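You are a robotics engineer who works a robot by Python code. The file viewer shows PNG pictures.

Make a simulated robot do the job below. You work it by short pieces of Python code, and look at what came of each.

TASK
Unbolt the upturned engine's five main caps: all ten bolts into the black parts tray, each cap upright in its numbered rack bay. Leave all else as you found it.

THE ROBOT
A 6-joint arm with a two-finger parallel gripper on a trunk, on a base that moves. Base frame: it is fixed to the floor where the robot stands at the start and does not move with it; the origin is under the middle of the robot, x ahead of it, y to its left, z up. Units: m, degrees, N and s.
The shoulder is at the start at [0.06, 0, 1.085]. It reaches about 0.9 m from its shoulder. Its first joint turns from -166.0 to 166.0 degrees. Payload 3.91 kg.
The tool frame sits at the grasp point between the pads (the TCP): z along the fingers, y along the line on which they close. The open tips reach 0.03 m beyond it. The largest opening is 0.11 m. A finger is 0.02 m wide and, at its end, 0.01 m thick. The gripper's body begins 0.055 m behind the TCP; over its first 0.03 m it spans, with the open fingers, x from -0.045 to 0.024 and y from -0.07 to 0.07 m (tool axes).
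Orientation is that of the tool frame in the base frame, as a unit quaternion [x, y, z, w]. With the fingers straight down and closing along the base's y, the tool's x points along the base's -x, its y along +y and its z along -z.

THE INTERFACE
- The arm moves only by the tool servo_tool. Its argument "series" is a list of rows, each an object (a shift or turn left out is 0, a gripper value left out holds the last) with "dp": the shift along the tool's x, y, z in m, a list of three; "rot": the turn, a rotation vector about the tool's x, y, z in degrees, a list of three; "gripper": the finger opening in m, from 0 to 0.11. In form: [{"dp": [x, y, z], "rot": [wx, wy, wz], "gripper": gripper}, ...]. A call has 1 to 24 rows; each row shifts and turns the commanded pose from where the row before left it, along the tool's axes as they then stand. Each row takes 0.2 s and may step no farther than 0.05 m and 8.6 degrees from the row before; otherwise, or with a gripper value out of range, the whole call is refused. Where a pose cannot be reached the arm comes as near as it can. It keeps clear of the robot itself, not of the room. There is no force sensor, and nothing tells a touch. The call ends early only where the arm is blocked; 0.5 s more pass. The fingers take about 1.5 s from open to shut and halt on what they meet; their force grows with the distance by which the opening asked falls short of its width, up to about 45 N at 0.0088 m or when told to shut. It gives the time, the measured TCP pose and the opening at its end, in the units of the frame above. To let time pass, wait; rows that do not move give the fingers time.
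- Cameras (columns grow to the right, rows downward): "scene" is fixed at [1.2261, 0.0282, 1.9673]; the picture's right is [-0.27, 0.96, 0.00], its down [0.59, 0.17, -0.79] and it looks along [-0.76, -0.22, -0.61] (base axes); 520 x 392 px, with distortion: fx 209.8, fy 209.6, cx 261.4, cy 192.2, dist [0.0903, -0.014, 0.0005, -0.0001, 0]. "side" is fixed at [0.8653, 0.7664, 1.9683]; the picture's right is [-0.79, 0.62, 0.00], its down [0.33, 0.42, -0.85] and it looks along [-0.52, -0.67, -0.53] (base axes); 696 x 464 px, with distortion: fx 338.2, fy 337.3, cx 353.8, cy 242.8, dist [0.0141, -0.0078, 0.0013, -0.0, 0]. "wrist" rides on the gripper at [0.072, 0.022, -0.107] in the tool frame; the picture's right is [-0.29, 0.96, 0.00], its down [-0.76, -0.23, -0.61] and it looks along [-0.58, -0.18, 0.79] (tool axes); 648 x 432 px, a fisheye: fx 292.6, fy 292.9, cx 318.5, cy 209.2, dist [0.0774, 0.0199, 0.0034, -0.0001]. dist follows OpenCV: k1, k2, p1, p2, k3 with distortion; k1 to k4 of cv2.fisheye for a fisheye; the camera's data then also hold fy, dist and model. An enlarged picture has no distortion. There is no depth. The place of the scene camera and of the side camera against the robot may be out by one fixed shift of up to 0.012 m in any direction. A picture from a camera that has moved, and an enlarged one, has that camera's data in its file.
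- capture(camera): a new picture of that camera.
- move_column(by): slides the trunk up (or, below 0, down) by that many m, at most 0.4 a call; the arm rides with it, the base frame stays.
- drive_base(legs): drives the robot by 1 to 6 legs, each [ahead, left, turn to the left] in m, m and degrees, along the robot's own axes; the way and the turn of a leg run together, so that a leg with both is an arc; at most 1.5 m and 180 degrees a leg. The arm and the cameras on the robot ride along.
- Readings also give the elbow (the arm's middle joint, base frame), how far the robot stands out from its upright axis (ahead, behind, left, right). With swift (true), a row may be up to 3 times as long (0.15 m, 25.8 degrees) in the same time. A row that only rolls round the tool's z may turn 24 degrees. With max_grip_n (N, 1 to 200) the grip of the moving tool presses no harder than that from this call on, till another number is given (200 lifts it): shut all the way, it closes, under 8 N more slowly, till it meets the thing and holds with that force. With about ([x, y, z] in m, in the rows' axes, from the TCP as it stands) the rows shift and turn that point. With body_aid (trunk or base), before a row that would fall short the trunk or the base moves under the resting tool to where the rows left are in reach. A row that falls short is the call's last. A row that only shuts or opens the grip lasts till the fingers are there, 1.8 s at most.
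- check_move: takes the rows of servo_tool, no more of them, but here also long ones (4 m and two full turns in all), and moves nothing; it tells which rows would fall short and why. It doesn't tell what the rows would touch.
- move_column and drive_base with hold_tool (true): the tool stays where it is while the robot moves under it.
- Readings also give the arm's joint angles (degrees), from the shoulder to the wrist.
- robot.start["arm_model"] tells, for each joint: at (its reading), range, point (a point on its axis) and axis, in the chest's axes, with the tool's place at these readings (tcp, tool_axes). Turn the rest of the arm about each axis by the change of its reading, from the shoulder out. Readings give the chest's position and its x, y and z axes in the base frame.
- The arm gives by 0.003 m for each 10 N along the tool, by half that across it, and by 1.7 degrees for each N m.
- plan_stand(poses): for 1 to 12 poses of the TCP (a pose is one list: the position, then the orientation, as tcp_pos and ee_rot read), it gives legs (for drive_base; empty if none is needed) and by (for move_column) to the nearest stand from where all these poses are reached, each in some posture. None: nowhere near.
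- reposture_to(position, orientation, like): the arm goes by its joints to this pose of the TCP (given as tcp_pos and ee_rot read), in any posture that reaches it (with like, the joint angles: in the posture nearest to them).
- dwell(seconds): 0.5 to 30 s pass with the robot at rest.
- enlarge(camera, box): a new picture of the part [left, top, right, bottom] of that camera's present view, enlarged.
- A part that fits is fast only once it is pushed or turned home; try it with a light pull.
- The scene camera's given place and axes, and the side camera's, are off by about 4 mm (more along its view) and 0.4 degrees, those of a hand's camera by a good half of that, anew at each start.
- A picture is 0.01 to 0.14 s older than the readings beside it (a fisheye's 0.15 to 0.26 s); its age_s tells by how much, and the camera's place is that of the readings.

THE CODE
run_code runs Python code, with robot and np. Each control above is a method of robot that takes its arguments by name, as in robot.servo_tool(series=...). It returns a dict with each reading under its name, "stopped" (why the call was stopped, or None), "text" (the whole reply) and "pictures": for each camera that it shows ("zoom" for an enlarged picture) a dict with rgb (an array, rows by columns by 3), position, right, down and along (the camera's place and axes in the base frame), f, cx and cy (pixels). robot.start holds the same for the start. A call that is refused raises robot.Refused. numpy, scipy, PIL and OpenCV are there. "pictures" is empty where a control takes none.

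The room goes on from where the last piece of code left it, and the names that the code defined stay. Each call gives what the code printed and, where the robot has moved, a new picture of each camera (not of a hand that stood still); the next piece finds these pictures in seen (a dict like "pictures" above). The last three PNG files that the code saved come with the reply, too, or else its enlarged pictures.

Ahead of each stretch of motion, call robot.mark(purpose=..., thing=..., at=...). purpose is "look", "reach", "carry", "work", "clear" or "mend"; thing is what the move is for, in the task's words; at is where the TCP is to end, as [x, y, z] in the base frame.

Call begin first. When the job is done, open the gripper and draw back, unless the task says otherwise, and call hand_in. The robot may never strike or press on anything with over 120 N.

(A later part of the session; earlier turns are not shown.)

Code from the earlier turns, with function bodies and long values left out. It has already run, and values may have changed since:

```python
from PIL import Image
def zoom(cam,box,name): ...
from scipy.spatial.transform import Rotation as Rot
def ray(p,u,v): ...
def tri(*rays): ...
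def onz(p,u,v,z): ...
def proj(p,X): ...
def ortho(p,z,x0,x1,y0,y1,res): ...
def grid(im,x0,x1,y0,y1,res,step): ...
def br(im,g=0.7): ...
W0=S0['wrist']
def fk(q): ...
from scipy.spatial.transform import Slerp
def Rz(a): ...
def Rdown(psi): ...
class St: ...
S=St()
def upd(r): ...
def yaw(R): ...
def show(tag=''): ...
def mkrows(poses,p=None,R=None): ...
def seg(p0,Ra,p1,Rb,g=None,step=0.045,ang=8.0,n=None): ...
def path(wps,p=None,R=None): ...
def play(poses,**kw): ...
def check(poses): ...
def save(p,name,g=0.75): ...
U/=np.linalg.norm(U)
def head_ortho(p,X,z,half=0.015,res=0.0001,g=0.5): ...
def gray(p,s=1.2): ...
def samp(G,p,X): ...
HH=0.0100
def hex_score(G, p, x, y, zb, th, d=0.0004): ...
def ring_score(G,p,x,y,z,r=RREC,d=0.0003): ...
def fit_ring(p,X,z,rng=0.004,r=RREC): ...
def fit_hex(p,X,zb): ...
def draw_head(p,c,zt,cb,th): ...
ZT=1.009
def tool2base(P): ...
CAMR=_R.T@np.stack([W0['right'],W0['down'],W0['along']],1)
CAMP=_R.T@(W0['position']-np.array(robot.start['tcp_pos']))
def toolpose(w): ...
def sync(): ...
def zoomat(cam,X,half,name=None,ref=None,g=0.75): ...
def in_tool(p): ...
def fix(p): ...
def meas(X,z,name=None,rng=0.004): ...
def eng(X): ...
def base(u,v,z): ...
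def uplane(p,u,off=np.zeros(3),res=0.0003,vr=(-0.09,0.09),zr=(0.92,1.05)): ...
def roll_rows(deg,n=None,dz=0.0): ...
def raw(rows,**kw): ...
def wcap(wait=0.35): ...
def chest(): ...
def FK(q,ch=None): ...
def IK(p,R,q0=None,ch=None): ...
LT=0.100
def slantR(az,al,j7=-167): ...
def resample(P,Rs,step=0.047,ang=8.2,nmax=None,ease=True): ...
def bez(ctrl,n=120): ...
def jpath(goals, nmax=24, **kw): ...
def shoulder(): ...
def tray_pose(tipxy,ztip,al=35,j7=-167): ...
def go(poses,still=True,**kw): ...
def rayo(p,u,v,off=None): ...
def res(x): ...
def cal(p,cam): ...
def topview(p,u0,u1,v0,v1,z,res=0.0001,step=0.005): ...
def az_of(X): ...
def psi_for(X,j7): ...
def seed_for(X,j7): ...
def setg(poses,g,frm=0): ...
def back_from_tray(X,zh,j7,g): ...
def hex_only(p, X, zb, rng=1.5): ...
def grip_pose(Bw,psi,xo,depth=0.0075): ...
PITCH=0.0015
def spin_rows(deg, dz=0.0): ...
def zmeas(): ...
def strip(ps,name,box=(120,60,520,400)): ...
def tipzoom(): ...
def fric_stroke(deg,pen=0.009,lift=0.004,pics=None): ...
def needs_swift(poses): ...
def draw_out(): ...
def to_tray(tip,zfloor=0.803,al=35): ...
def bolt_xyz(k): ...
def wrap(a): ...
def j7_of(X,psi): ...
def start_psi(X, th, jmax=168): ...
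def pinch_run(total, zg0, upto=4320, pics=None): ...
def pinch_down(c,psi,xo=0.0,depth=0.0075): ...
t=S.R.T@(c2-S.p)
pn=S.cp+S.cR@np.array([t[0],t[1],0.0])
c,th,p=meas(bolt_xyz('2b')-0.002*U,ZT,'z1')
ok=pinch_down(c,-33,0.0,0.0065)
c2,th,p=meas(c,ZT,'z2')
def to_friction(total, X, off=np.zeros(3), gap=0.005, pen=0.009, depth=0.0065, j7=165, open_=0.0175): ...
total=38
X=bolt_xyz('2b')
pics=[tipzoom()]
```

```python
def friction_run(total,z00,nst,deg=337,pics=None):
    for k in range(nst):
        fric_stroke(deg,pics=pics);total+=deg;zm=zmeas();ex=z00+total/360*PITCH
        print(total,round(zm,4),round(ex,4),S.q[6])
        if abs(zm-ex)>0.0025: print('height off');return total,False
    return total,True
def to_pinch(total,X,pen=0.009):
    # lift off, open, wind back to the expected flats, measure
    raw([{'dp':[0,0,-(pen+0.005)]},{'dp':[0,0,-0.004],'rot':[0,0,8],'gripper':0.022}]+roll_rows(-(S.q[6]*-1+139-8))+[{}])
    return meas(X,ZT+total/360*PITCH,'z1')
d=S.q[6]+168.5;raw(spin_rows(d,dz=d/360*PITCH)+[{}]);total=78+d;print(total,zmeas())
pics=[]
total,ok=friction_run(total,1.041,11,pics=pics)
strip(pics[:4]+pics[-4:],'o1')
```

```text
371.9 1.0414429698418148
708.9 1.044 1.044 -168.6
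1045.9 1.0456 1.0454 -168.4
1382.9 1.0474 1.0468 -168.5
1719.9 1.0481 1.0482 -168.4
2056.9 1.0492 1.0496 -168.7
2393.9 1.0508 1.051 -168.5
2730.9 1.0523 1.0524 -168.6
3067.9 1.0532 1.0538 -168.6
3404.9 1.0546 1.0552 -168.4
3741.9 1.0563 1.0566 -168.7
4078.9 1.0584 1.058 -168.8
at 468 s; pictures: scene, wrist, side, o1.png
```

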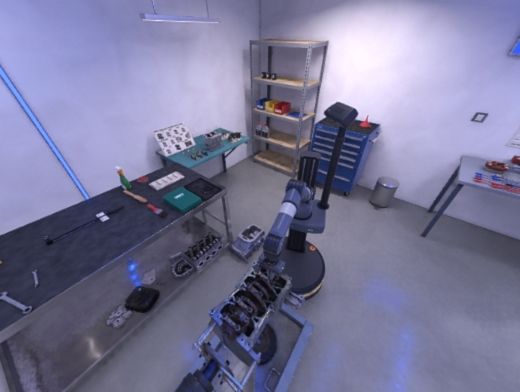

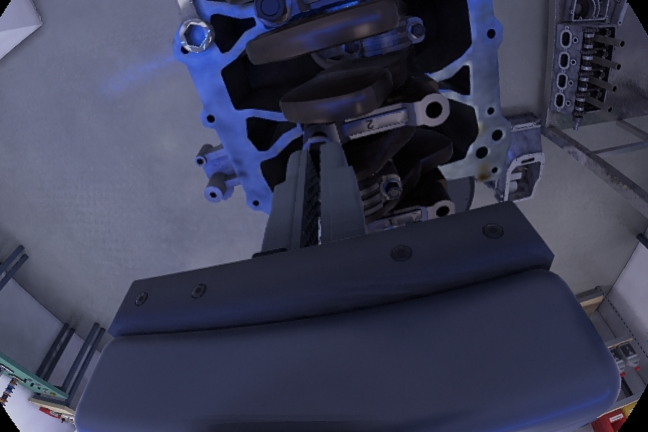

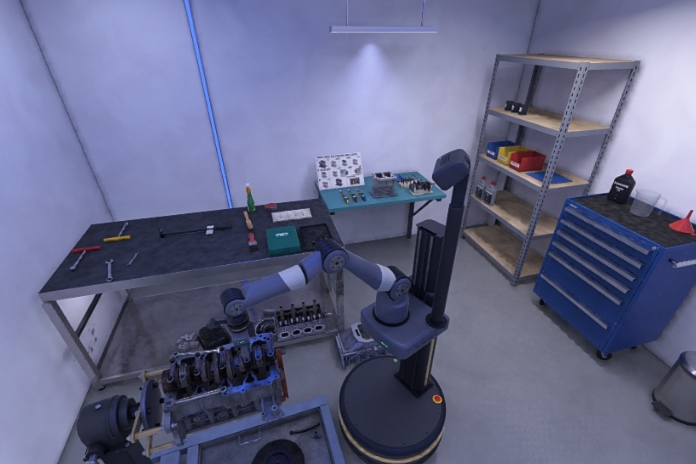

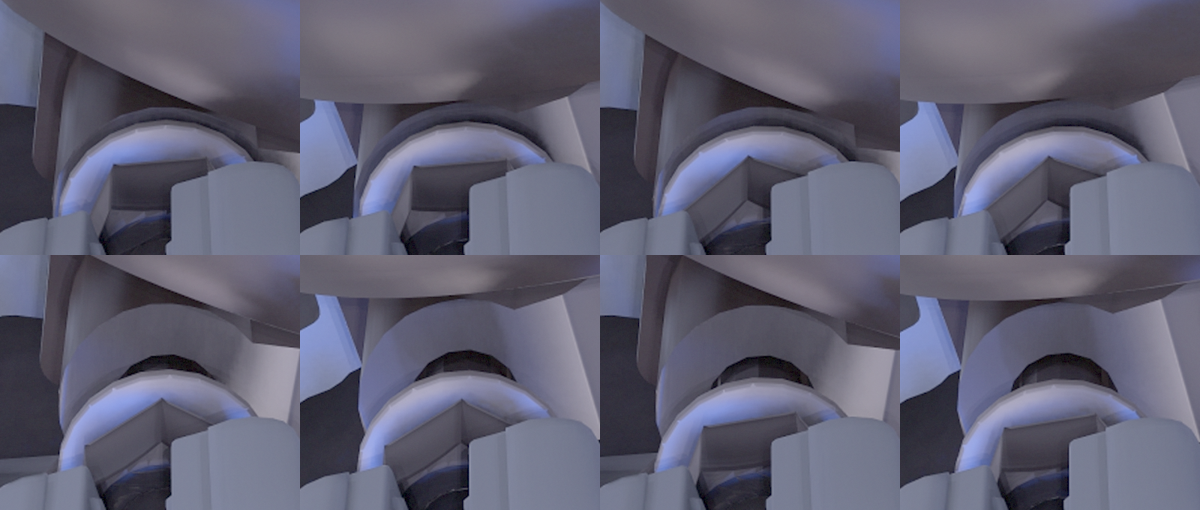

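```python
def finish_bolt(total,X,th0,pen=0.009,slip=12,rngz=0.004):
    th=(th0+total-slip)%60;ps=start_psi(X,th,168);d=-((yaw(S.cR)-ps)%360)
    raw([{'dp':[0,0,-(pen+0.005)]},{'dp':[0,0,-0.004],'rot':[0,0,8],'gripper':0.022}]+roll_rows(d+8)+[{}])
    c,thm,p=meas(X,ZT+total/360*PITCH,'z1')
    dth=(thm+1.5-th+30)%60-30;print('hex expected %.1f seen %.1f'%(th,thm))
    ps2=ps+dth
    if j7_of(X,ps)-dth>170: ps2+=60 if j7_of(X,ps)-dth>176 else (j7_of(X,ps)-dth-170)
    total=total-slip+dth
    ok=pinch_down(c,ps2);assert ok
    raw([{'gripper':0.0}]);show('grip')
    deg=S.q[6]+168;raw(spin_rows(deg,dz=deg/360*PITCH+0.005)+[{}]);total+=deg
    lag=S.cp[2]-zmeas();print('total',total,'lag',lag,'gap',S.gap)
    return total,lag<0.003
total,free=finish_bolt(total,X-0.002*U,43);print(free)
_=zoomat('wrist',S.p-[0,0,0.03],60,'z2',g=0.55)
```

```text
bolt [ 0.676  -0.0803  1.026 ] r 0.00430 sc 0.76 hexoff [-0.21  0.53] th 31.3 sc 0.62 in tool mm [ 1.12  1.61 40.66]
hex expected 29.9 seen 31.3
down: lag -0.0004 (was 0.0012)
grip t 473.0 p [ 0.675  -0.0786  1.0498] yaw -117.3 z [-0.0045 -0.0004 -1.    ] gap 0.0127 q [  7.4  56.5   0.   37.9   0.1  85.7 110. ] base [-0.0022  0.0029 -0.1   ] stop None | cmd-meas mm [ 1.   1.  -0.1] deg [ 0.  -0.3  0.1]
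total 4347.8232229437335 lag 0.000574191529360002 gap 0.0127
True
at 476 s; pictures: scene, wrist, side, z1.png, z2.png
```

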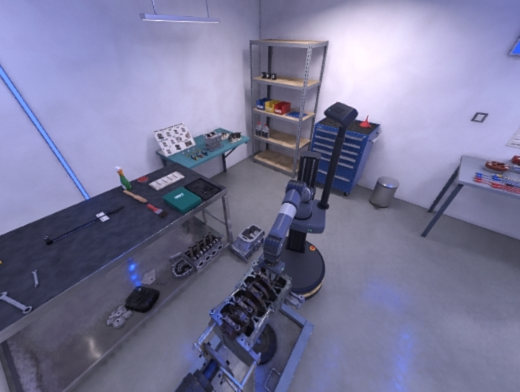

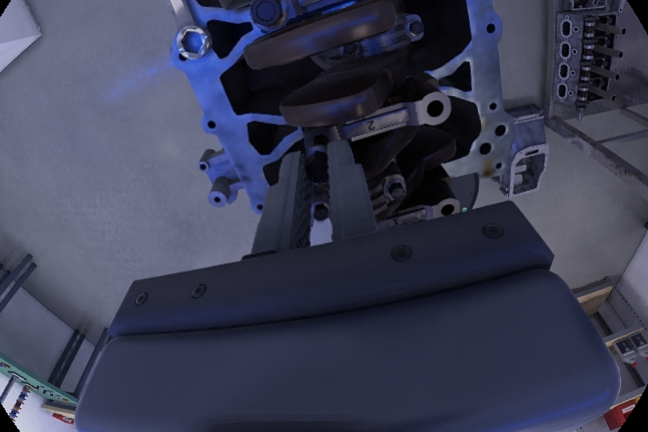

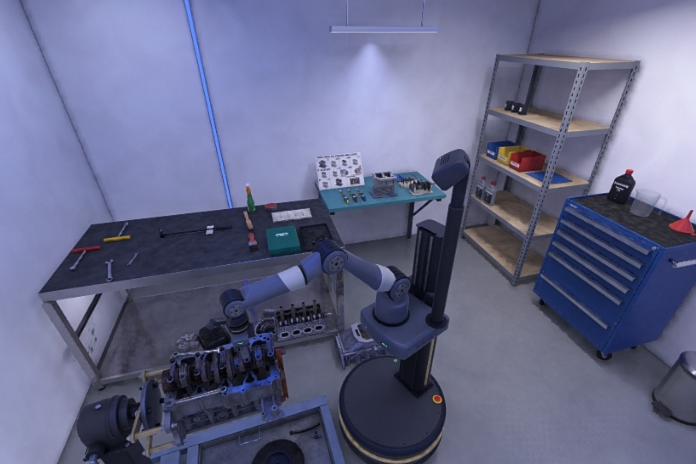

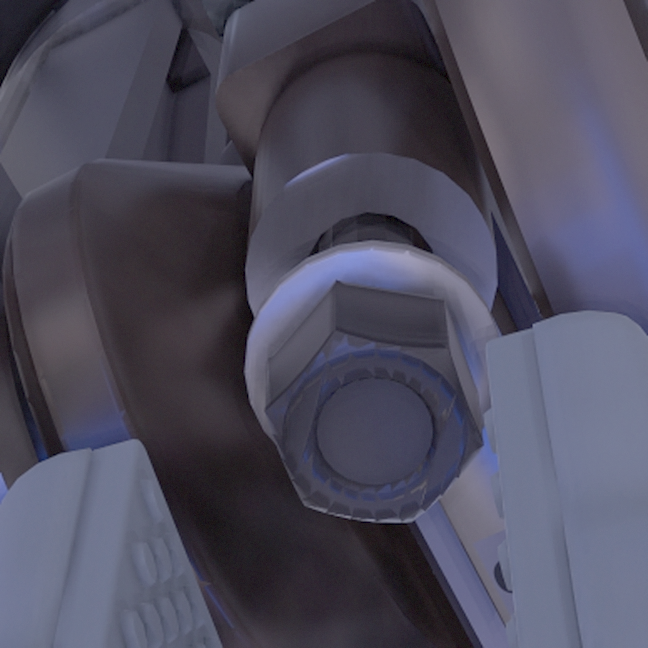

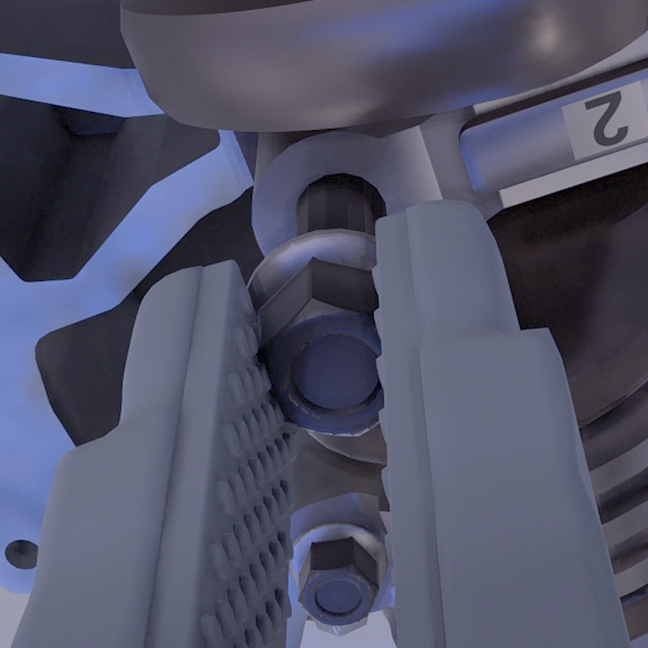

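```python
tipxy=[-0.060,-0.905]
robot.mark(purpose='carry',thing='cap 2 bolt',at=[float(x) for x in tray_pose(tipxy,0.81)[0]])
draw_out()
w=wcap(0);cw2=fix(zoomat('wrist',base(0.11,0.0,1.0),85,'z1',ref=w,g=0.55));print(eng(w['position']))
poses,qe=to_tray(tipxy,0.804);print(qe,[round((p_+LT*R_[:,2])[2],3) for p_,R_,_ in poses[:6]])
assert S.gap>0.012
go(poses,still=False);show();print('tip',S.p+LT*S.R[:,2])
robot.mark(purpose='clear',thing='cap 2 bolt',at=[float(x) for x in S.cp])
raw([{'gripper':0.026},{}]);show()
w=wcap(0);zoomat('wrist',S.p+0.06*S.R[:,2],130,'z2',ref=w,g=0.55)
```

```text
out t 477.3 p [ 0.6747 -0.0781  1.1398] yaw 160.5 z [ 0.0039 -0.0007 -1.    ] gap 0.0127 q [   7.3   55.     0.    25.3    0.    99.3 -167.8] base [-0.0022  0.0029 -0.1   ] stop None | cmd-meas mm [ 1.3  0.5 -2. ] deg [0.  0.2 0.3]
[0.151  0.0164 1.2458]
[  97.5655   83.3456    0.       27.1447   -0.0089   14.5355 -166.9201] [np.float64(1.047), np.float64(1.049), np.float64(1.046), np.float64(1.041), np.float64(1.036), np.float64(1.03)]
 t 483.0 p [-0.0511 -0.8225  0.8681] yaw 69.0 z [-0.1113 -0.8122 -0.5727] gap 0.0127 q [  97.6   85.8    0.    26.5   -0.6   12.5 -166.2] base [-0.0022  0.0029 -0.1   ] stop None | cmd-meas mm [ 1.9 -1.3  0.8] deg [0.1 0.2 0.3]
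tip [-0.0622 -0.9037  0.8108]
 t 483.8 p [-0.0512 -0.823   0.8684] yaw 69.0 z [-0.1113 -0.8122 -0.5727] gap 0.0259 q [  97.7   85.8    0.    26.4   -0.3   12.6 -166.5] base [-0.0022  0.0029 -0.1   ] stop None | cmd-meas mm [ 2.  -0.8  0.5] deg [0.1 0.2 0.3]
at 484 s; pictures: scene, wrist, side, z1.png, z2.png
```

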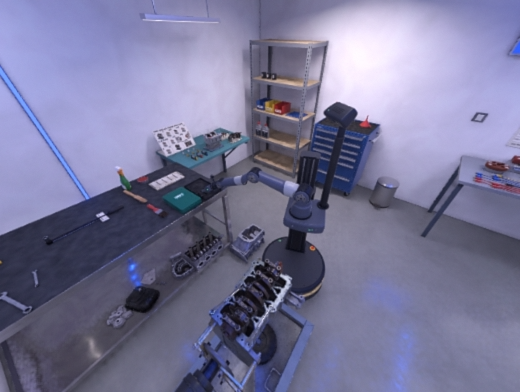

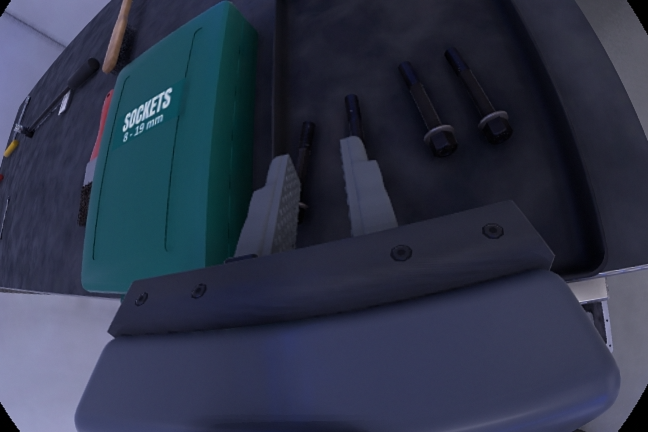

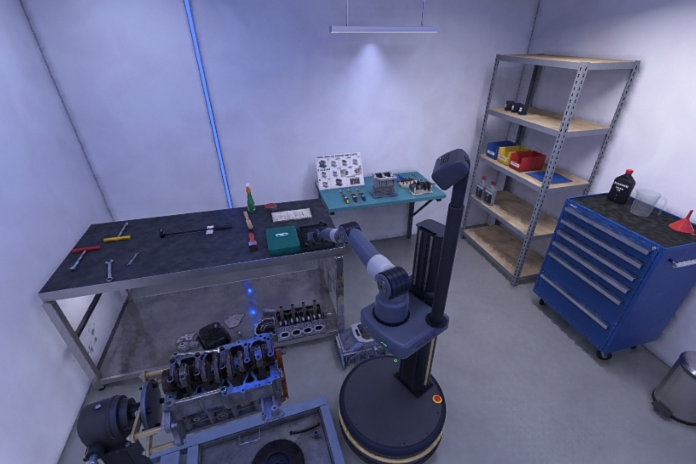

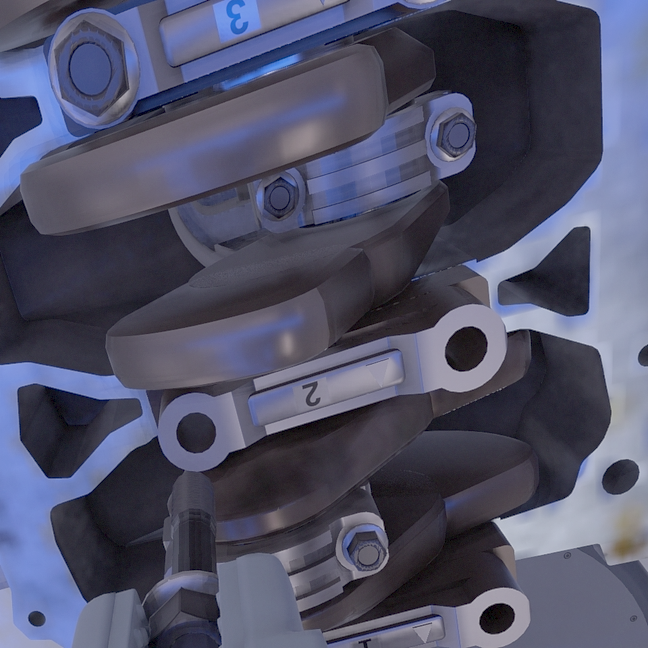

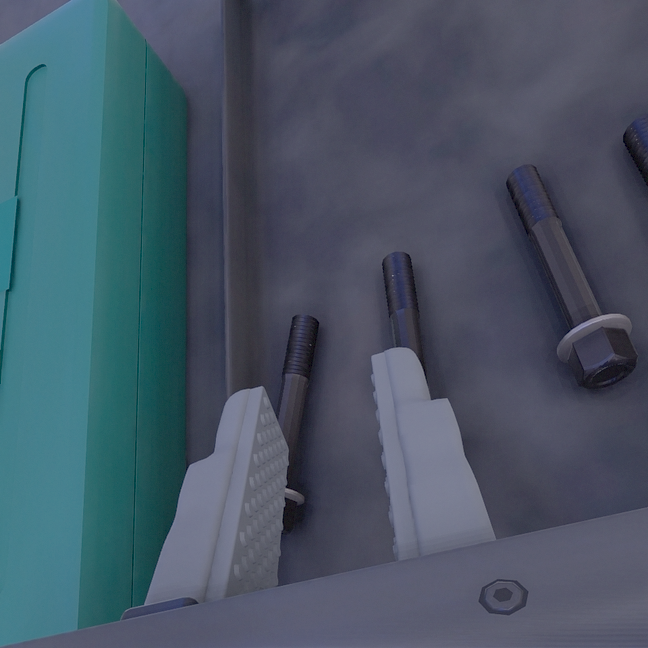

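```python
scf=cal(zoom('scene',[230,280,350,392],'z1'),'scene')
sdf=cal(zoom('side',[170,380,370,464],'z2'),'side')
B=(-0.4,2.0,-0.9,1.3,0.003)
grid(br(ortho(W0,0.1,*B)),*B,0.2).save('o1.png')
```

```text
at 484 s; pictures: z1.png, z2.png, o1.png
```

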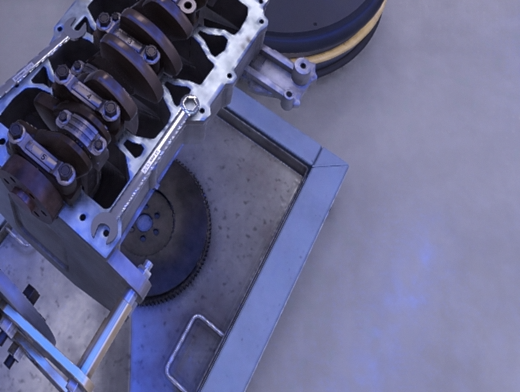

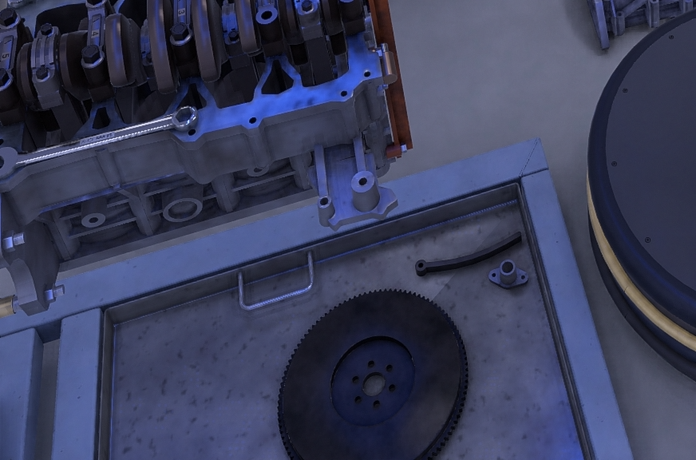

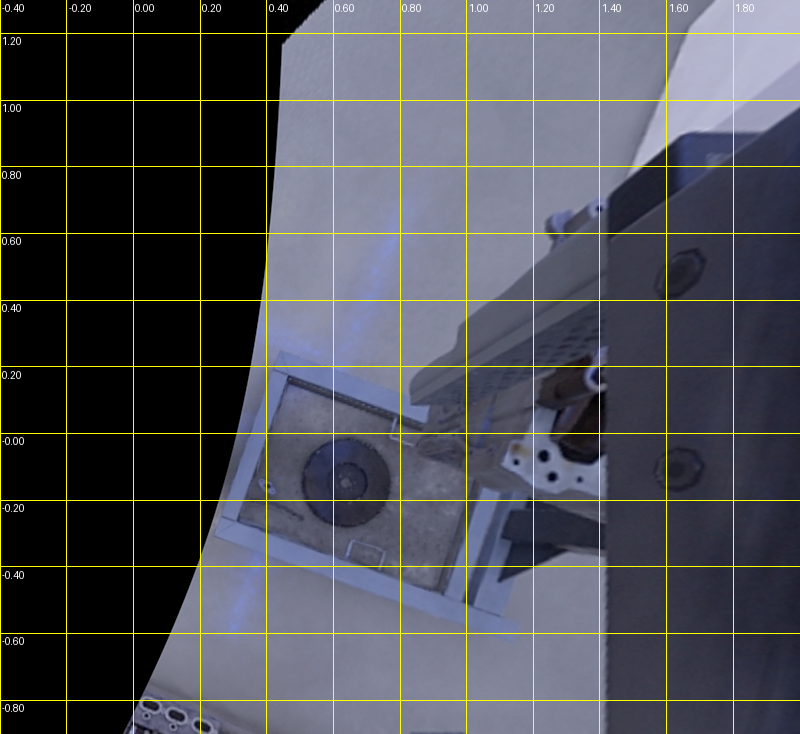

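```python
def synth(p,psi):
    R=Rdown(psi);M=R@CAMR;q=dict(W0);q['position']=np.array(p)+R@CAMP;q['right'],q['down'],q['along']=M[:,0],M[:,1],M[:,2];return q
sy=synth([0.6747,-0.08,1.0324],-9.1)
for uv in [(557,140),(517,210),(640,147)]: print('pillar',onz(sy,*uv,0))
sy=synth([0.676,-0.0793,1.0575],-47)
for uv in [(627,100),(520,168)]: print('pillar',onz(sy,*uv,0))
K,r=tri(ray(scf,348,164),ray(W0,446,20));print('K',K,r,eng(K))
K2,r=tri(ray(sdf,540,139),ray(W0,293,6));print('K2',K2,r,eng(K2))
for z in (K[2],):
    print(eng(onz(scf,246,391,z)),eng(onz(scf,348,164,z)),eng(onz(scf,236,88,z)),eng(onz(sdf,628,459,z)))
print('base',eng([S.base[0],S.base[1],0]))
print('bracket',eng(onz(scf,316,66,0.80)), 'arm of mount',eng(onz(scf,150,265,0.9)))
```

```text
pillar [1.5213 0.8059 0.    ]
pillar [1.8817 0.5596 0.    ]
pillar [1.7955 1.4146 0.    ]
pillar [2.1406 0.5077 0.    ]
pillar [ 1.8419 -0.1248  0.    ]
K [0.4356 0.2395 0.1214] [0.0018 0.0018] [-0.2518  0.2576  0.1214]
K2 [ 0.2465 -0.3026  0.1288] [0.0015 0.0015] [-0.25   -0.3166  0.1288]
[0.1885 0.2609 0.1214] [-0.2503  0.2564  0.1214] [-0.2506 -0.016   0.1214] [-0.2449  0.1827  0.1214]
base [-0.5861 -0.1111  0.    ]
bracket [-0.0459  0.1858  0.8   ] arm of mount [0.3155 0.1433 0.9   ]
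at 484 s; pictures: none, as the robot has not moved
```

```python
HE=-109.4
def rob2base(a,l,z,b=None):
    b=S.base if b is None else b;h=np.radians(b[2]);return np.array([b[0]+a*np.cos(h)-l*np.sin(h),b[1]+a*np.sin(h)+l*np.cos(h),z])
X3a=bolt_xyz('3a')-0.002*U
robot.mark(purpose='reach',thing='cap 3 bolt',at=[float(X3a[0]),float(X3a[1]),1.032])
Xt=rob2base(0.628,0.18,1.0)
poses=back_from_tray(Xt,1.11,35,0.021)
print([np.round(p_,3).tolist() for p_,_,_ in poses[-8:]])
go(poses,still=False);show()
def twist(b,target):
    # body-frame leg that ends at target=(x,y,heading) when run as an arc
    dth=wrap(target[2]-b[2]);h=np.radians(b[2]);d=np.array([[np.cos(h),np.sin(h)],[-np.sin(h),np.cos(h)]])@(np.array(target[:2])-np.array(b[:2]))
    t=np.radians(dth)
    if abs(t)>1e-4:
        A=np.array([[np.sin(t),-(1-np.cos(t))],[1-np.cos(t),np.sin(t)]])/t;d=np.linalg.solve(A,d)
    return [float(d[0]),float(d[1]),float(dth)]
def E(u,v,h): X=base(u,v,0);return np.array([X[0],X[1],h])
def drive(targets,**kw):
    b=S.base.copy();legs=[]
    for t in targets: legs.append(twist(b,t));b=np.array(t)
    b0=S.base.copy();t0=S.t;r=upd(robot.drive_base(legs=legs,**kw))
    Rr=Rz(S.base[2]-b0[2]);S.cp=np.r_[S.base[:2],0]+Rr@(S.cp-np.r_[b0[:2],0]);S.cR=Rr@S.cR
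    print('drove %.1f s'%(S.t-t0),np.round(legs,3).tolist(),'at',S.base,'eng',eng(np.r_[S.base[:2],0])[:2],'miss',S.base-b,r['stopped'])
    return r
r=drive([E(-0.605,0.26,-19.4)]);show();print(r['text'])
```

```text
[[0.7, -0.251, 1.118], [0.709, -0.182, 1.124], [0.711, -0.111, 1.129], [0.705, -0.041, 1.132], [0.692, 0.028, 1.135], [0.67, 0.095, 1.135], [0.641, 0.159, 1.128], [0.626, 0.182, 1.11]]
 t 488.9 p [0.6278 0.1822 1.1081] yaw -17.5 z [-0.0026 -0.0037 -1.    ] gap 0.0207 q [-17.8  49.9   0.   39.7  -0.2  90.5  35.3] base [-0.0022  0.0029 -0.1   ] stop None | cmd-meas mm [-1.7 -0.4  1.9] deg [ 0.2 -0.1  0.4]
drove 2.4 s [[0.044, 0.371, -19.3]] at [  0.1033   0.3579 -20.    ] eng [-0.6046  0.2588] miss [ 0.     -0.0013 -0.6   ] None
 t 491.3 p [0.758  0.3159 1.1097] yaw -37.1 z [-0.0019  0.0006 -1.    ] gap 0.0207 q [-17.7  49.8   0.   39.6   0.   90.5  35.1] base [  0.1033   0.3579 -20.    ] stop None | cmd-meas mm [-3.  -3.6  0.3] deg [-0.  -0.1  0.1]
time: 491.3
tcp_pos: [0.758, 0.3159, 1.1097]
ee_rot: [0.318, 0.948, 0.0, -0.001]
finger_gap: 0.0207
joint angles: [-17.7, 49.8, 0.0, 39.6, 0.0, 90.5, 35.1]
elbow: [0.4188, 0.3305, 1.3428]
trunk travel left (down, up): [-0.525, 0.065]
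robot x, y, heading: [0.1033, 0.3579, -20.0]
stands out: [0.677, 0.296, 0.296, 0.296]
chest position: [0.1065, 0.3571, 1.0864]
chest axes: [[0.9413, -0.3374, -0.001], [0.3374, 0.9413, -0.0005], [0.0011, 0.0001, 1.0]]
at 491 s; pictures: scene, wrist, side
```

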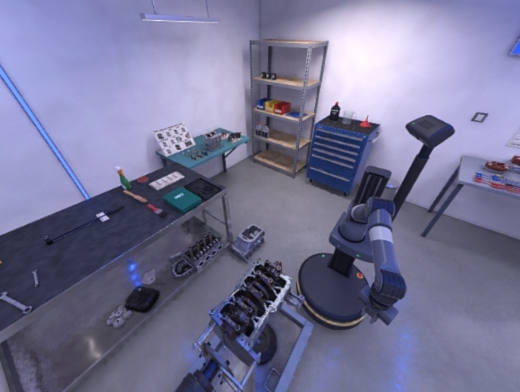

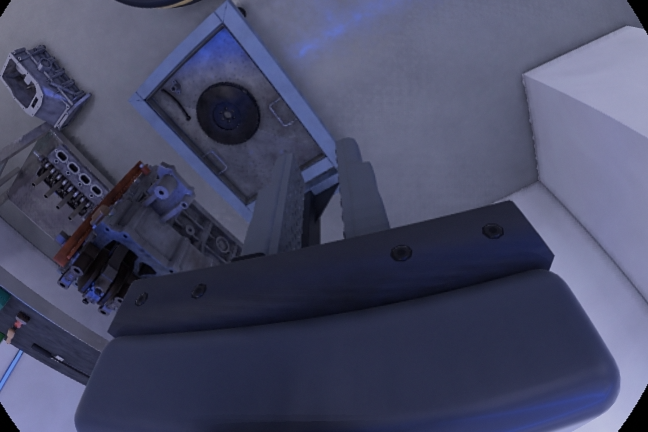

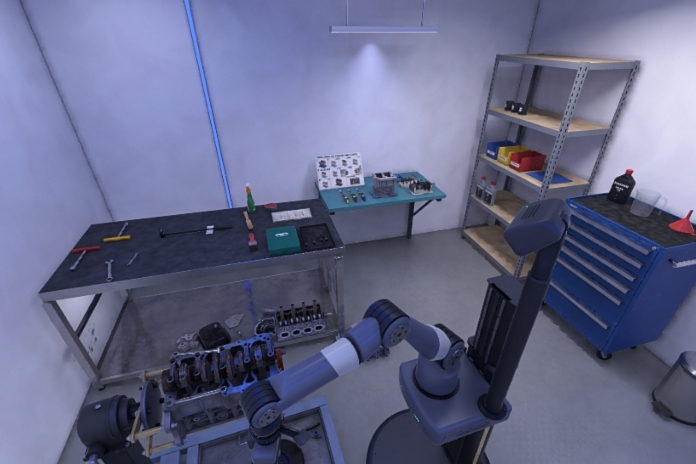

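```python
w=wcap(0)
pz=fix(robot.enlarge(camera='wrist',box=[190,0,290,100])['pictures']['zoom']);save(pz,'z1',0.6)
pz2=fix(robot.enlarge(camera='wrist',box=[220,40,400,220])['pictures']['zoom']);save(pz2,'z2',0.6)
for uv in [(246,14),(238,6)]:
    for z in (0.0,0.04,0.08): print(uv,z,eng(onz(w,*uv,z)))
print(eng(onz(w,229,1,0.125)),eng(onz(w,335,140,0.125)))
```

```text
(246, 14) 0.0 [-0.1908  0.2549  0.    ]
(246, 14) 0.04 [-0.1856  0.2623  0.04  ]
(246, 14) 0.08 [-0.1805  0.2697  0.08  ]
(238, 6) 0.0 [-0.2335  0.2499  0.    ]
(238, 6) 0.04 [-0.227   0.2574  0.04  ]
(238, 6) 0.08 [-0.2204  0.265   0.08  ]
[-0.246  0.26   0.125] [0.4002 0.2607 0.125 ]
at 491 s; pictures: z1.png, z2.png
```

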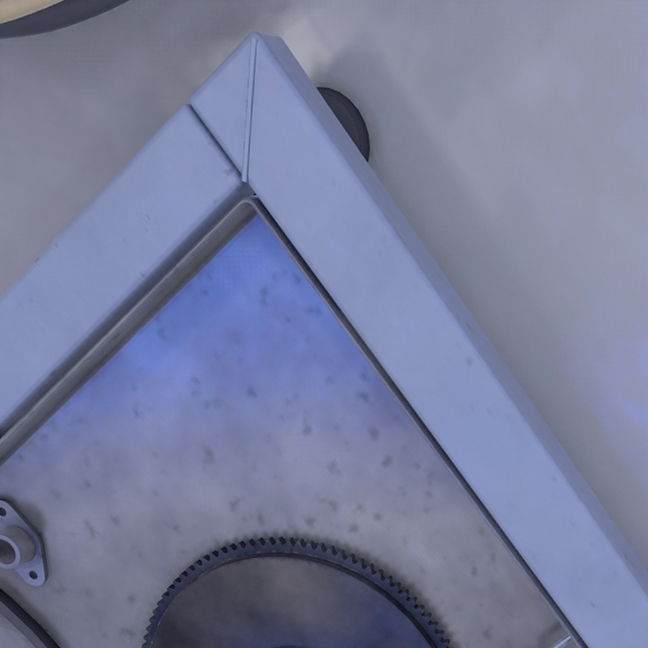

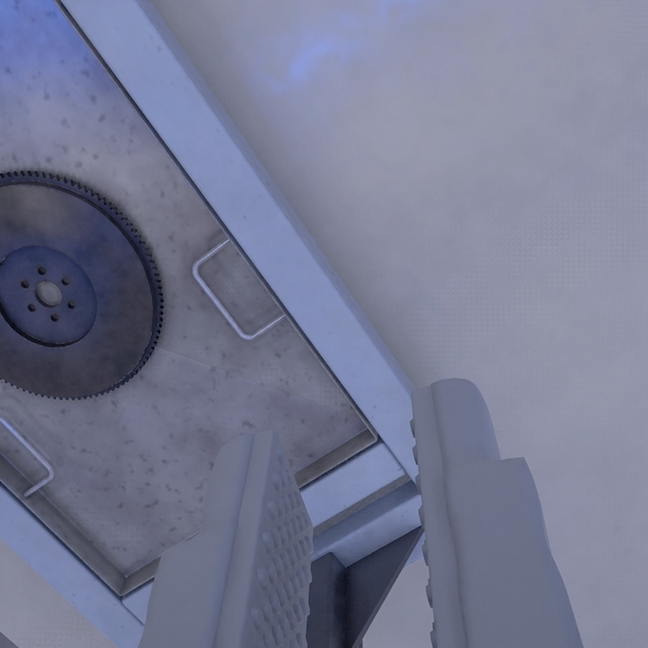

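```python
def resync():
    pa_,Ra_=np.array(S.r['tcp_pos']),Rot.from_quat(S.r['ee_rot']).as_matrix();wcap(0)
    pm=(pa_+S.p)/2
    dy=np.mean([Rot.from_matrix(R_@S.cR.T).as_rotvec(degrees=True)[2] for R_ in (Ra_,S.R)])
    S.cR=Rz(dy)@S.cR;S.cp=np.r_[pm[:2],S.cp[2]]
r=drive([E(-0.251,0.612,HE),E(-0.02,0.596,HE)]);resync();show();print(eng(S.p))
w=S.w
for k in ('3a','3b','4a','4b'):
    p=fix(zoomat('wrist',bolt_xyz(k),36,ref=w));c,r_,sc=fit_ring(p,bolt_xyz(k),ZT,0.006);cb,th,s2=fit_hex(p,c,ZT-HH);print(k,eng(c),'r %.4f sc %.2f th %.1f %.2f'%(r_,sc,th,s2))
e3=fix(zoomat('wrist',base(0.2,0,1.0),100,'z1',ref=w,g=0.55))
```

```text
drove 5.5 s [[-0.003, 0.554, -89.4], [0.016, 0.231, 0.0]] at [   0.7652    0.4965 -108.    ] eng [-0.0263  0.6095] miss [-0.0015  0.0148  1.4   ] None
 t 496.8 p [ 0.7437 -0.1609  1.1112] yaw -125.3 z [-0.0001  0.0014 -1.    ] gap 0.0207 q [-17.6  49.8   0.   39.6   0.   90.6  35. ] base [   0.7652    0.4965 -108.    ] stop None | cmd-meas mm [ 0.4  0.1 -1.2] deg [-0.1 -0.  -0. ]
[ 0.1718 -0.0177  1.1112]
3a [ 0.1559 -0.0371  1.009 ] r 0.0041 sc 0.94 th 14.7 0.71
3b [0.1563 0.0361 1.009 ] r 0.0041 sc 0.98 th 0.9 0.73
4a [ 0.2371 -0.0375  1.009 ] r 0.0041 sc 0.92 th 26.2 0.80
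4b [0.2375 0.0357 1.009 ] r 0.0042 sc 0.87 th 45.5 0.59
at 497 s; pictures: scene, wrist, side, z1.png
```

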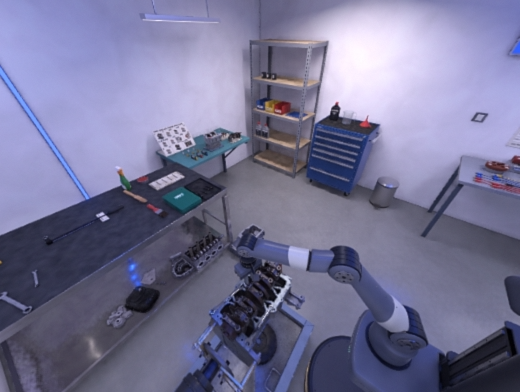

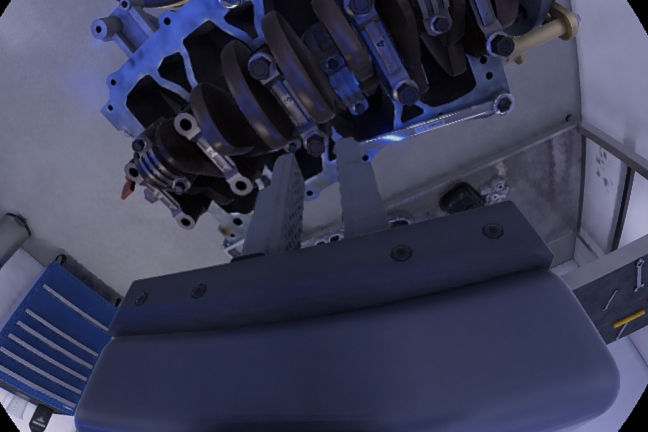

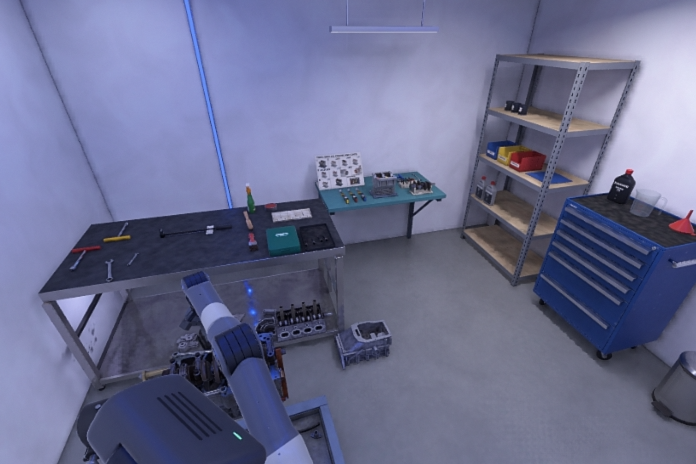

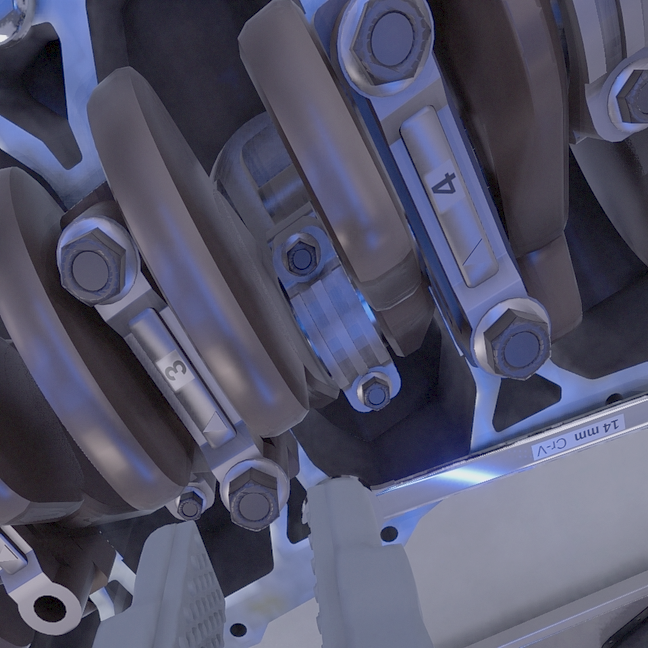

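```python
def find(k,du=-0.004,z=ZT,rng=0.006,name=None):
    w=wcap(0);X=bolt_xyz(k)+du*U
    p=fix(zoomat('wrist',np.r_[X[:2],z],40,ref=w));c,r_,sc=fit_ring(p,X,z,rng);cb,th,s2=fit_hex(p,c,z-HH)
    print(k,eng(c),'r %.4f sc %.2f th %.1f %.2f'%(r_,sc,th,s2),'hexoff',np.round((cb-c)[:2]*1e3,1))
    assert sc>0.55 and np.linalg.norm((cb-c)[:2])<0.0015
    if name: save(p,name,0.55)
    return c,th
def hover(c,psi,z=1.056,xo=0.0,g=None):
    R=Rdown(psi);pe=np.r_[(c+(S.cp-S.p)-R@np.array([xo,0,0]))[:2],z]
    ps=np.r_[pe[:2],max(z,min(S.cp[2],z+0.03))]
    ts=np.linspace(0,1,40);P=bez([S.cp,ps,pe],40);sl=Slerp([0,1],Rot.from_matrix([S.cR,R]))
    poses=resample(list(P),[sl(t).as_matrix() for t in ts],step=0.03,ang=16)
    go(setg(poses,g) if g is not None else poses)
c,th=find('3a');X3a=c.copy()
hover(c,-127.4,xo=0.003);show()
c,th,p=meas(X3a,ZT,'z1')
ok=pinch_down(c,-127.4,0.003,0.007);show(ok)
c2,th2,p=meas(c,ZT,'z2')
```

```text
3a [ 0.1559 -0.037   1.009 ] r 0.0041 sc 0.94 th 14.6 0.71 hexoff [0.1 0.1]
 t 499.0 p [ 0.7214 -0.175   1.0554] yaw -127.3 z [ 0.0027 -0.0009 -1.    ] gap 0.0207 q [-15.3  54.1   0.   41.2   0.1  84.6  34.7] base [   0.7652    0.4966 -108.    ] stop None | cmd-meas mm [-0.6 -1.1  0.6] deg [ 0.1  0.2 -0.1]
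bolt [ 0.7241 -0.1745  1.009 ] r 0.00423 sc 0.65 hexoff [0.09 0.63] th 14.1 sc 0.74 in tool mm [ 3.58  3.73 46.35]
down: lag -0.0005 (was 0.0007)
True t 500.1 p [ 0.7228 -0.1778  1.0335] yaw -127.3 z [ 0.0027  0.0006 -1.    ] gap 0.0207 q [-15.6  55.5   0.   42.7   0.1  81.8  35. ] base [   0.7652    0.4966 -108.    ] stop None | cmd-meas mm [ 1.3 -0.1 -0.8] deg [-0.   0.2 -0.1]
bolt [ 0.7252 -0.1759  1.009 ] r 0.00429 sc 0.75 hexoff [-0.17  0.63] th 13.3 sc 0.67 in tool mm [ 2.84  0.69 24.46]
at 500 s; pictures: scene, wrist, side, z1.png, z2.png
```

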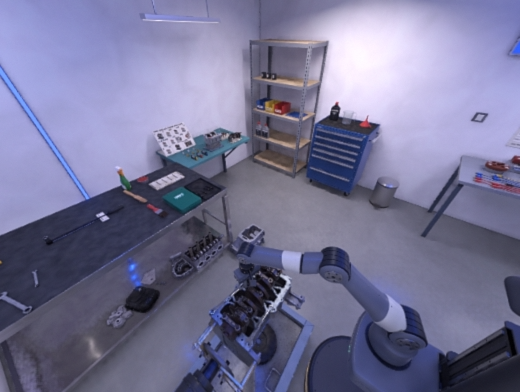

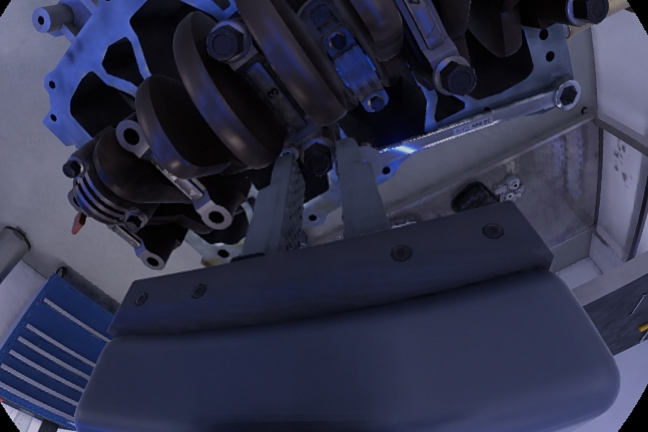

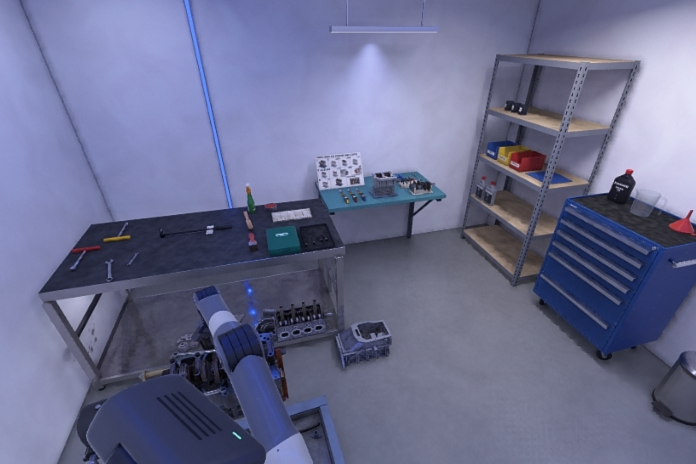

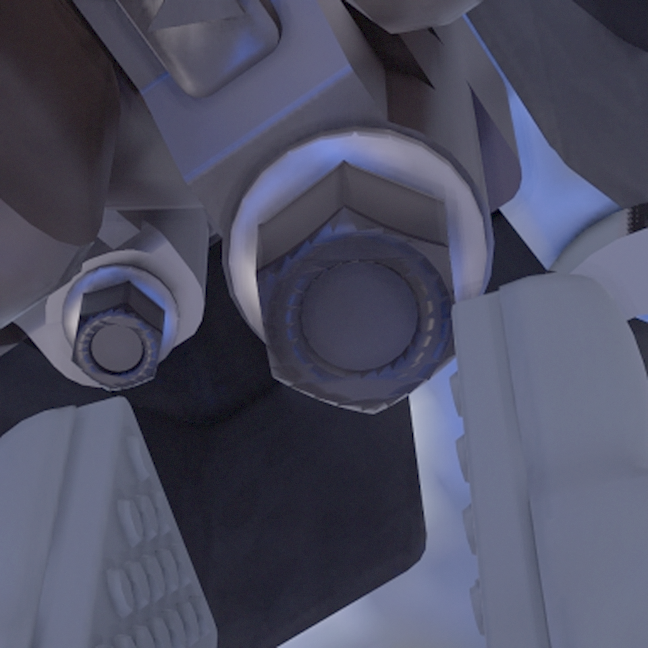

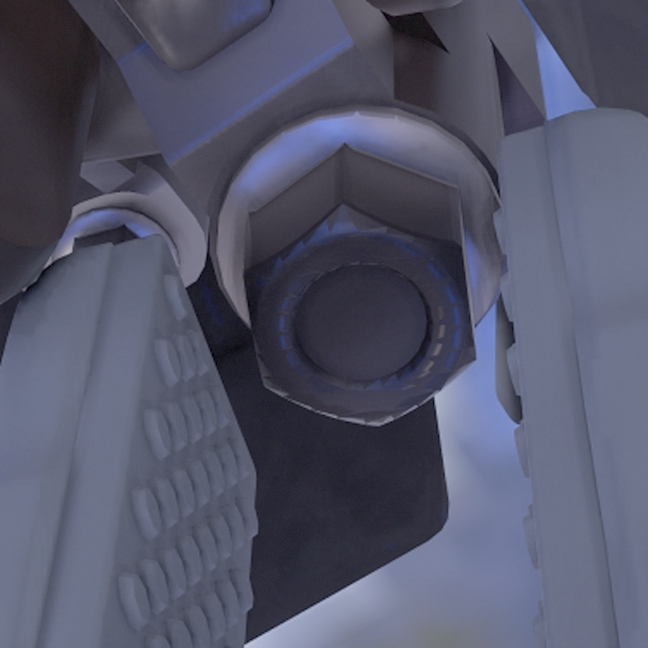

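```python
robot.mark(purpose='work',thing='cap 3 bolt',at=[float(x) for x in S.cp])
S.Bw=S.Bw+S.cR@np.array([0,0.0004,0])
go([(*grip_pose(S.Bw,-127.4,0.003,0.007),None),(*grip_pose(S.Bw,-127.4,0.003,0.007),0.0)],still=False);show()
go([(*grip_pose(S.Bw,-127.4+a_,0.003,0.007),None) for a_ in (6,13,21,29,36)],still=False);show()
th0=15.5;total=(-127.4+36+90-th0)%60;print('turned',total)
zc=to_friction(total,X3a,off=np.r_[(S.Bw-S.cp)[:2],0],depth=0.007,j7=168);show();z0=zmeas();print(z0)
pics=[tipzoom()]
raw(spin_rows(40,dz=0.0002)+[{}]);pics.append(tipzoom());show();total+=40
strip(pics,'o1')
```

```text
t 500.8 p [ 0.7237 -0.1771  1.0331] yaw -127.5 z [ 0.0009 -0.0018 -1.    ] gap 0.0135 q [-15.6  55.4   0.   42.8   0.1  81.7  35.1] base [   0.7652    0.4965 -108.    ] stop None | cmd-meas mm [ 0.7 -1.  -0.5] deg [0.1 0.1 0.1]
 t 502.2 p [ 0.7251 -0.1783  1.0335] yaw -91.1 z [-0.0014  0.0014 -1.    ] gap 0.0129 q [-15.9  55.5   0.   42.5   0.   81.9  -0.9] base [   0.7652    0.4966 -108.    ] stop None | cmd-meas mm [ 1.1 -0.5 -0.9] deg [-0.1 -0.1 -0.3]
turned 43.099999999999994
 t 505.1 p [ 0.7271 -0.1754  1.0414] yaw 99.2 z [-0.0011 -0.0043 -1.    ] gap 0.0059 q [-15.9  54.8   0.   42.7  -0.1  82.4 168.8] base [   0.7652    0.4966 -108.    ] stop None | cmd-meas mm [-0.8 -0.4 -9.1] deg [ 0.2 -0.1  0.3]
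1.0408752112863124
 t 506.2 p [ 0.7266 -0.175   1.0416] yaw 139.4 z [ 0.0024 -0.0051 -1.    ] gap 0.0059 q [-15.8  54.6   0.   43.    0.2  82.2 128.6] base [   0.7652    0.4966 -108.    ] stop None | cmd-meas mm [-0.3 -0.8 -9.1] deg [0.3 0.1 0.1]
at 506 s; pictures: scene, wrist, side, o1.png
```

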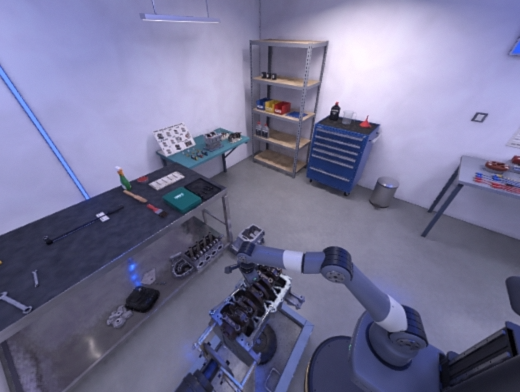

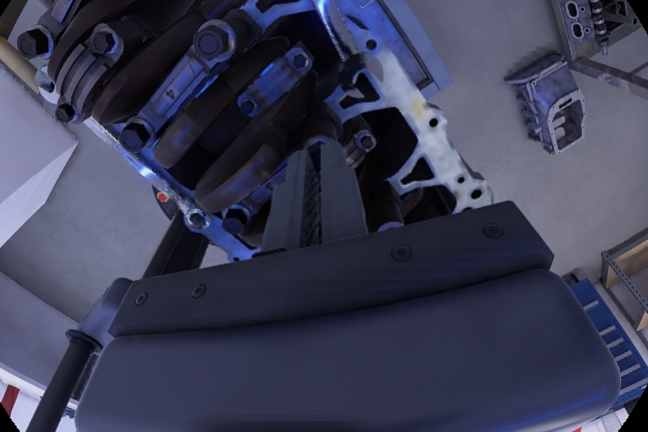

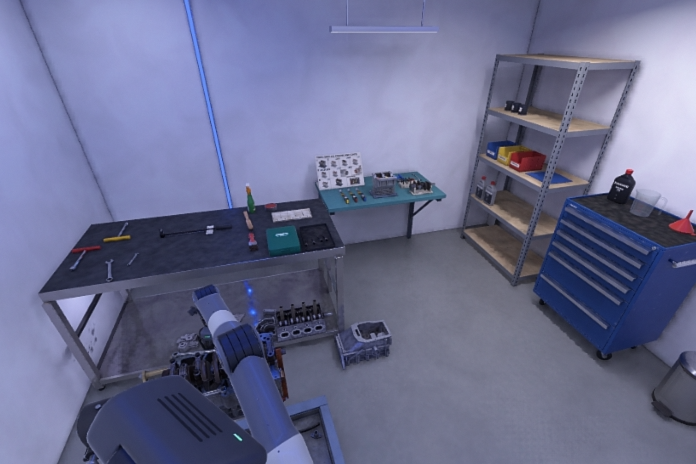

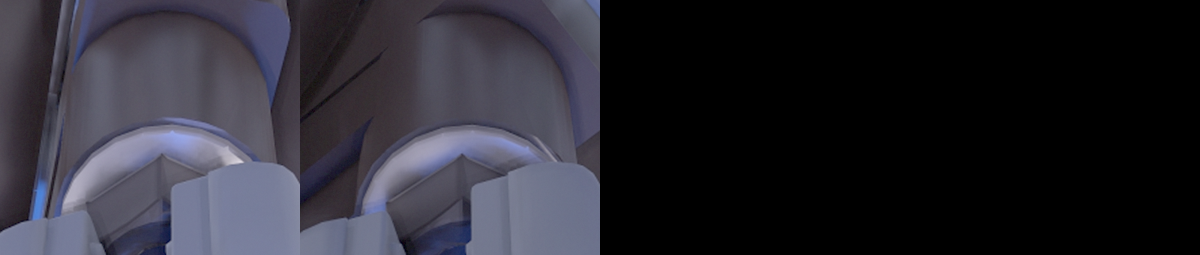

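```python
d=S.q[6]+168.2;raw(spin_rows(d,dz=d/360*PITCH)+[{}]);total+=d;print(total,zmeas())
pics=[]
total,ok=friction_run(total,1.041,11,pics=pics)
strip(pics[:4]+pics[-4:],'o1')
if ok:
    total,free=finish_bolt(total,X3a+0.002*U,th0);print(free)
    _=zoomat('wrist',S.p-[0,0,0.03],60,'z2',g=0.55)
```

```text
379.9 1.0420673401644174
716.9 1.044 1.044 -167.9
1053.9 1.045 1.0454 -168.0
1390.9 1.0472 1.0468 -167.9
1727.9 1.0478 1.0482 -168.1
2064.9 1.049 1.0496 -168.3
2401.9 1.051 1.051 -167.9
2738.9 1.0527 1.0524 -168.1
3075.9 1.0539 1.0538 -168.2
3412.9 1.0545 1.0552 -168.3
3749.9 1.0561 1.0566 -168.0
4086.9 1.0573 1.058 -168.3
bolt [ 0.7255 -0.1737  1.026 ] r 0.00436 sc 0.64 hexoff [ 1.1  -0.76] th 8.9 sc 0.63 in tool mm [ 0.37  1.42 40.61]
hex expected 10.4 seen 8.9
down: lag 0.0008 (was 0.0006)
grip t 596.2 p [ 0.7261 -0.1766  1.0492] yaw 100.6 z [ 0.001   0.0044 -1.    ] gap 0.0129 q [-15.8  54.6   0.   41.3   0.1  84.1 167.4] base [   0.7653    0.4966 -108.    ] stop None | cmd-meas mm [-1.2  0.2 -0.1] deg [-0.2  0.1 -0.1]
total 4410.335111407464 lag 0.0007989353429274093 gap 0.0129
True
at 600 s; pictures: scene, wrist, side, o1.png, z1.png, z2.png
```

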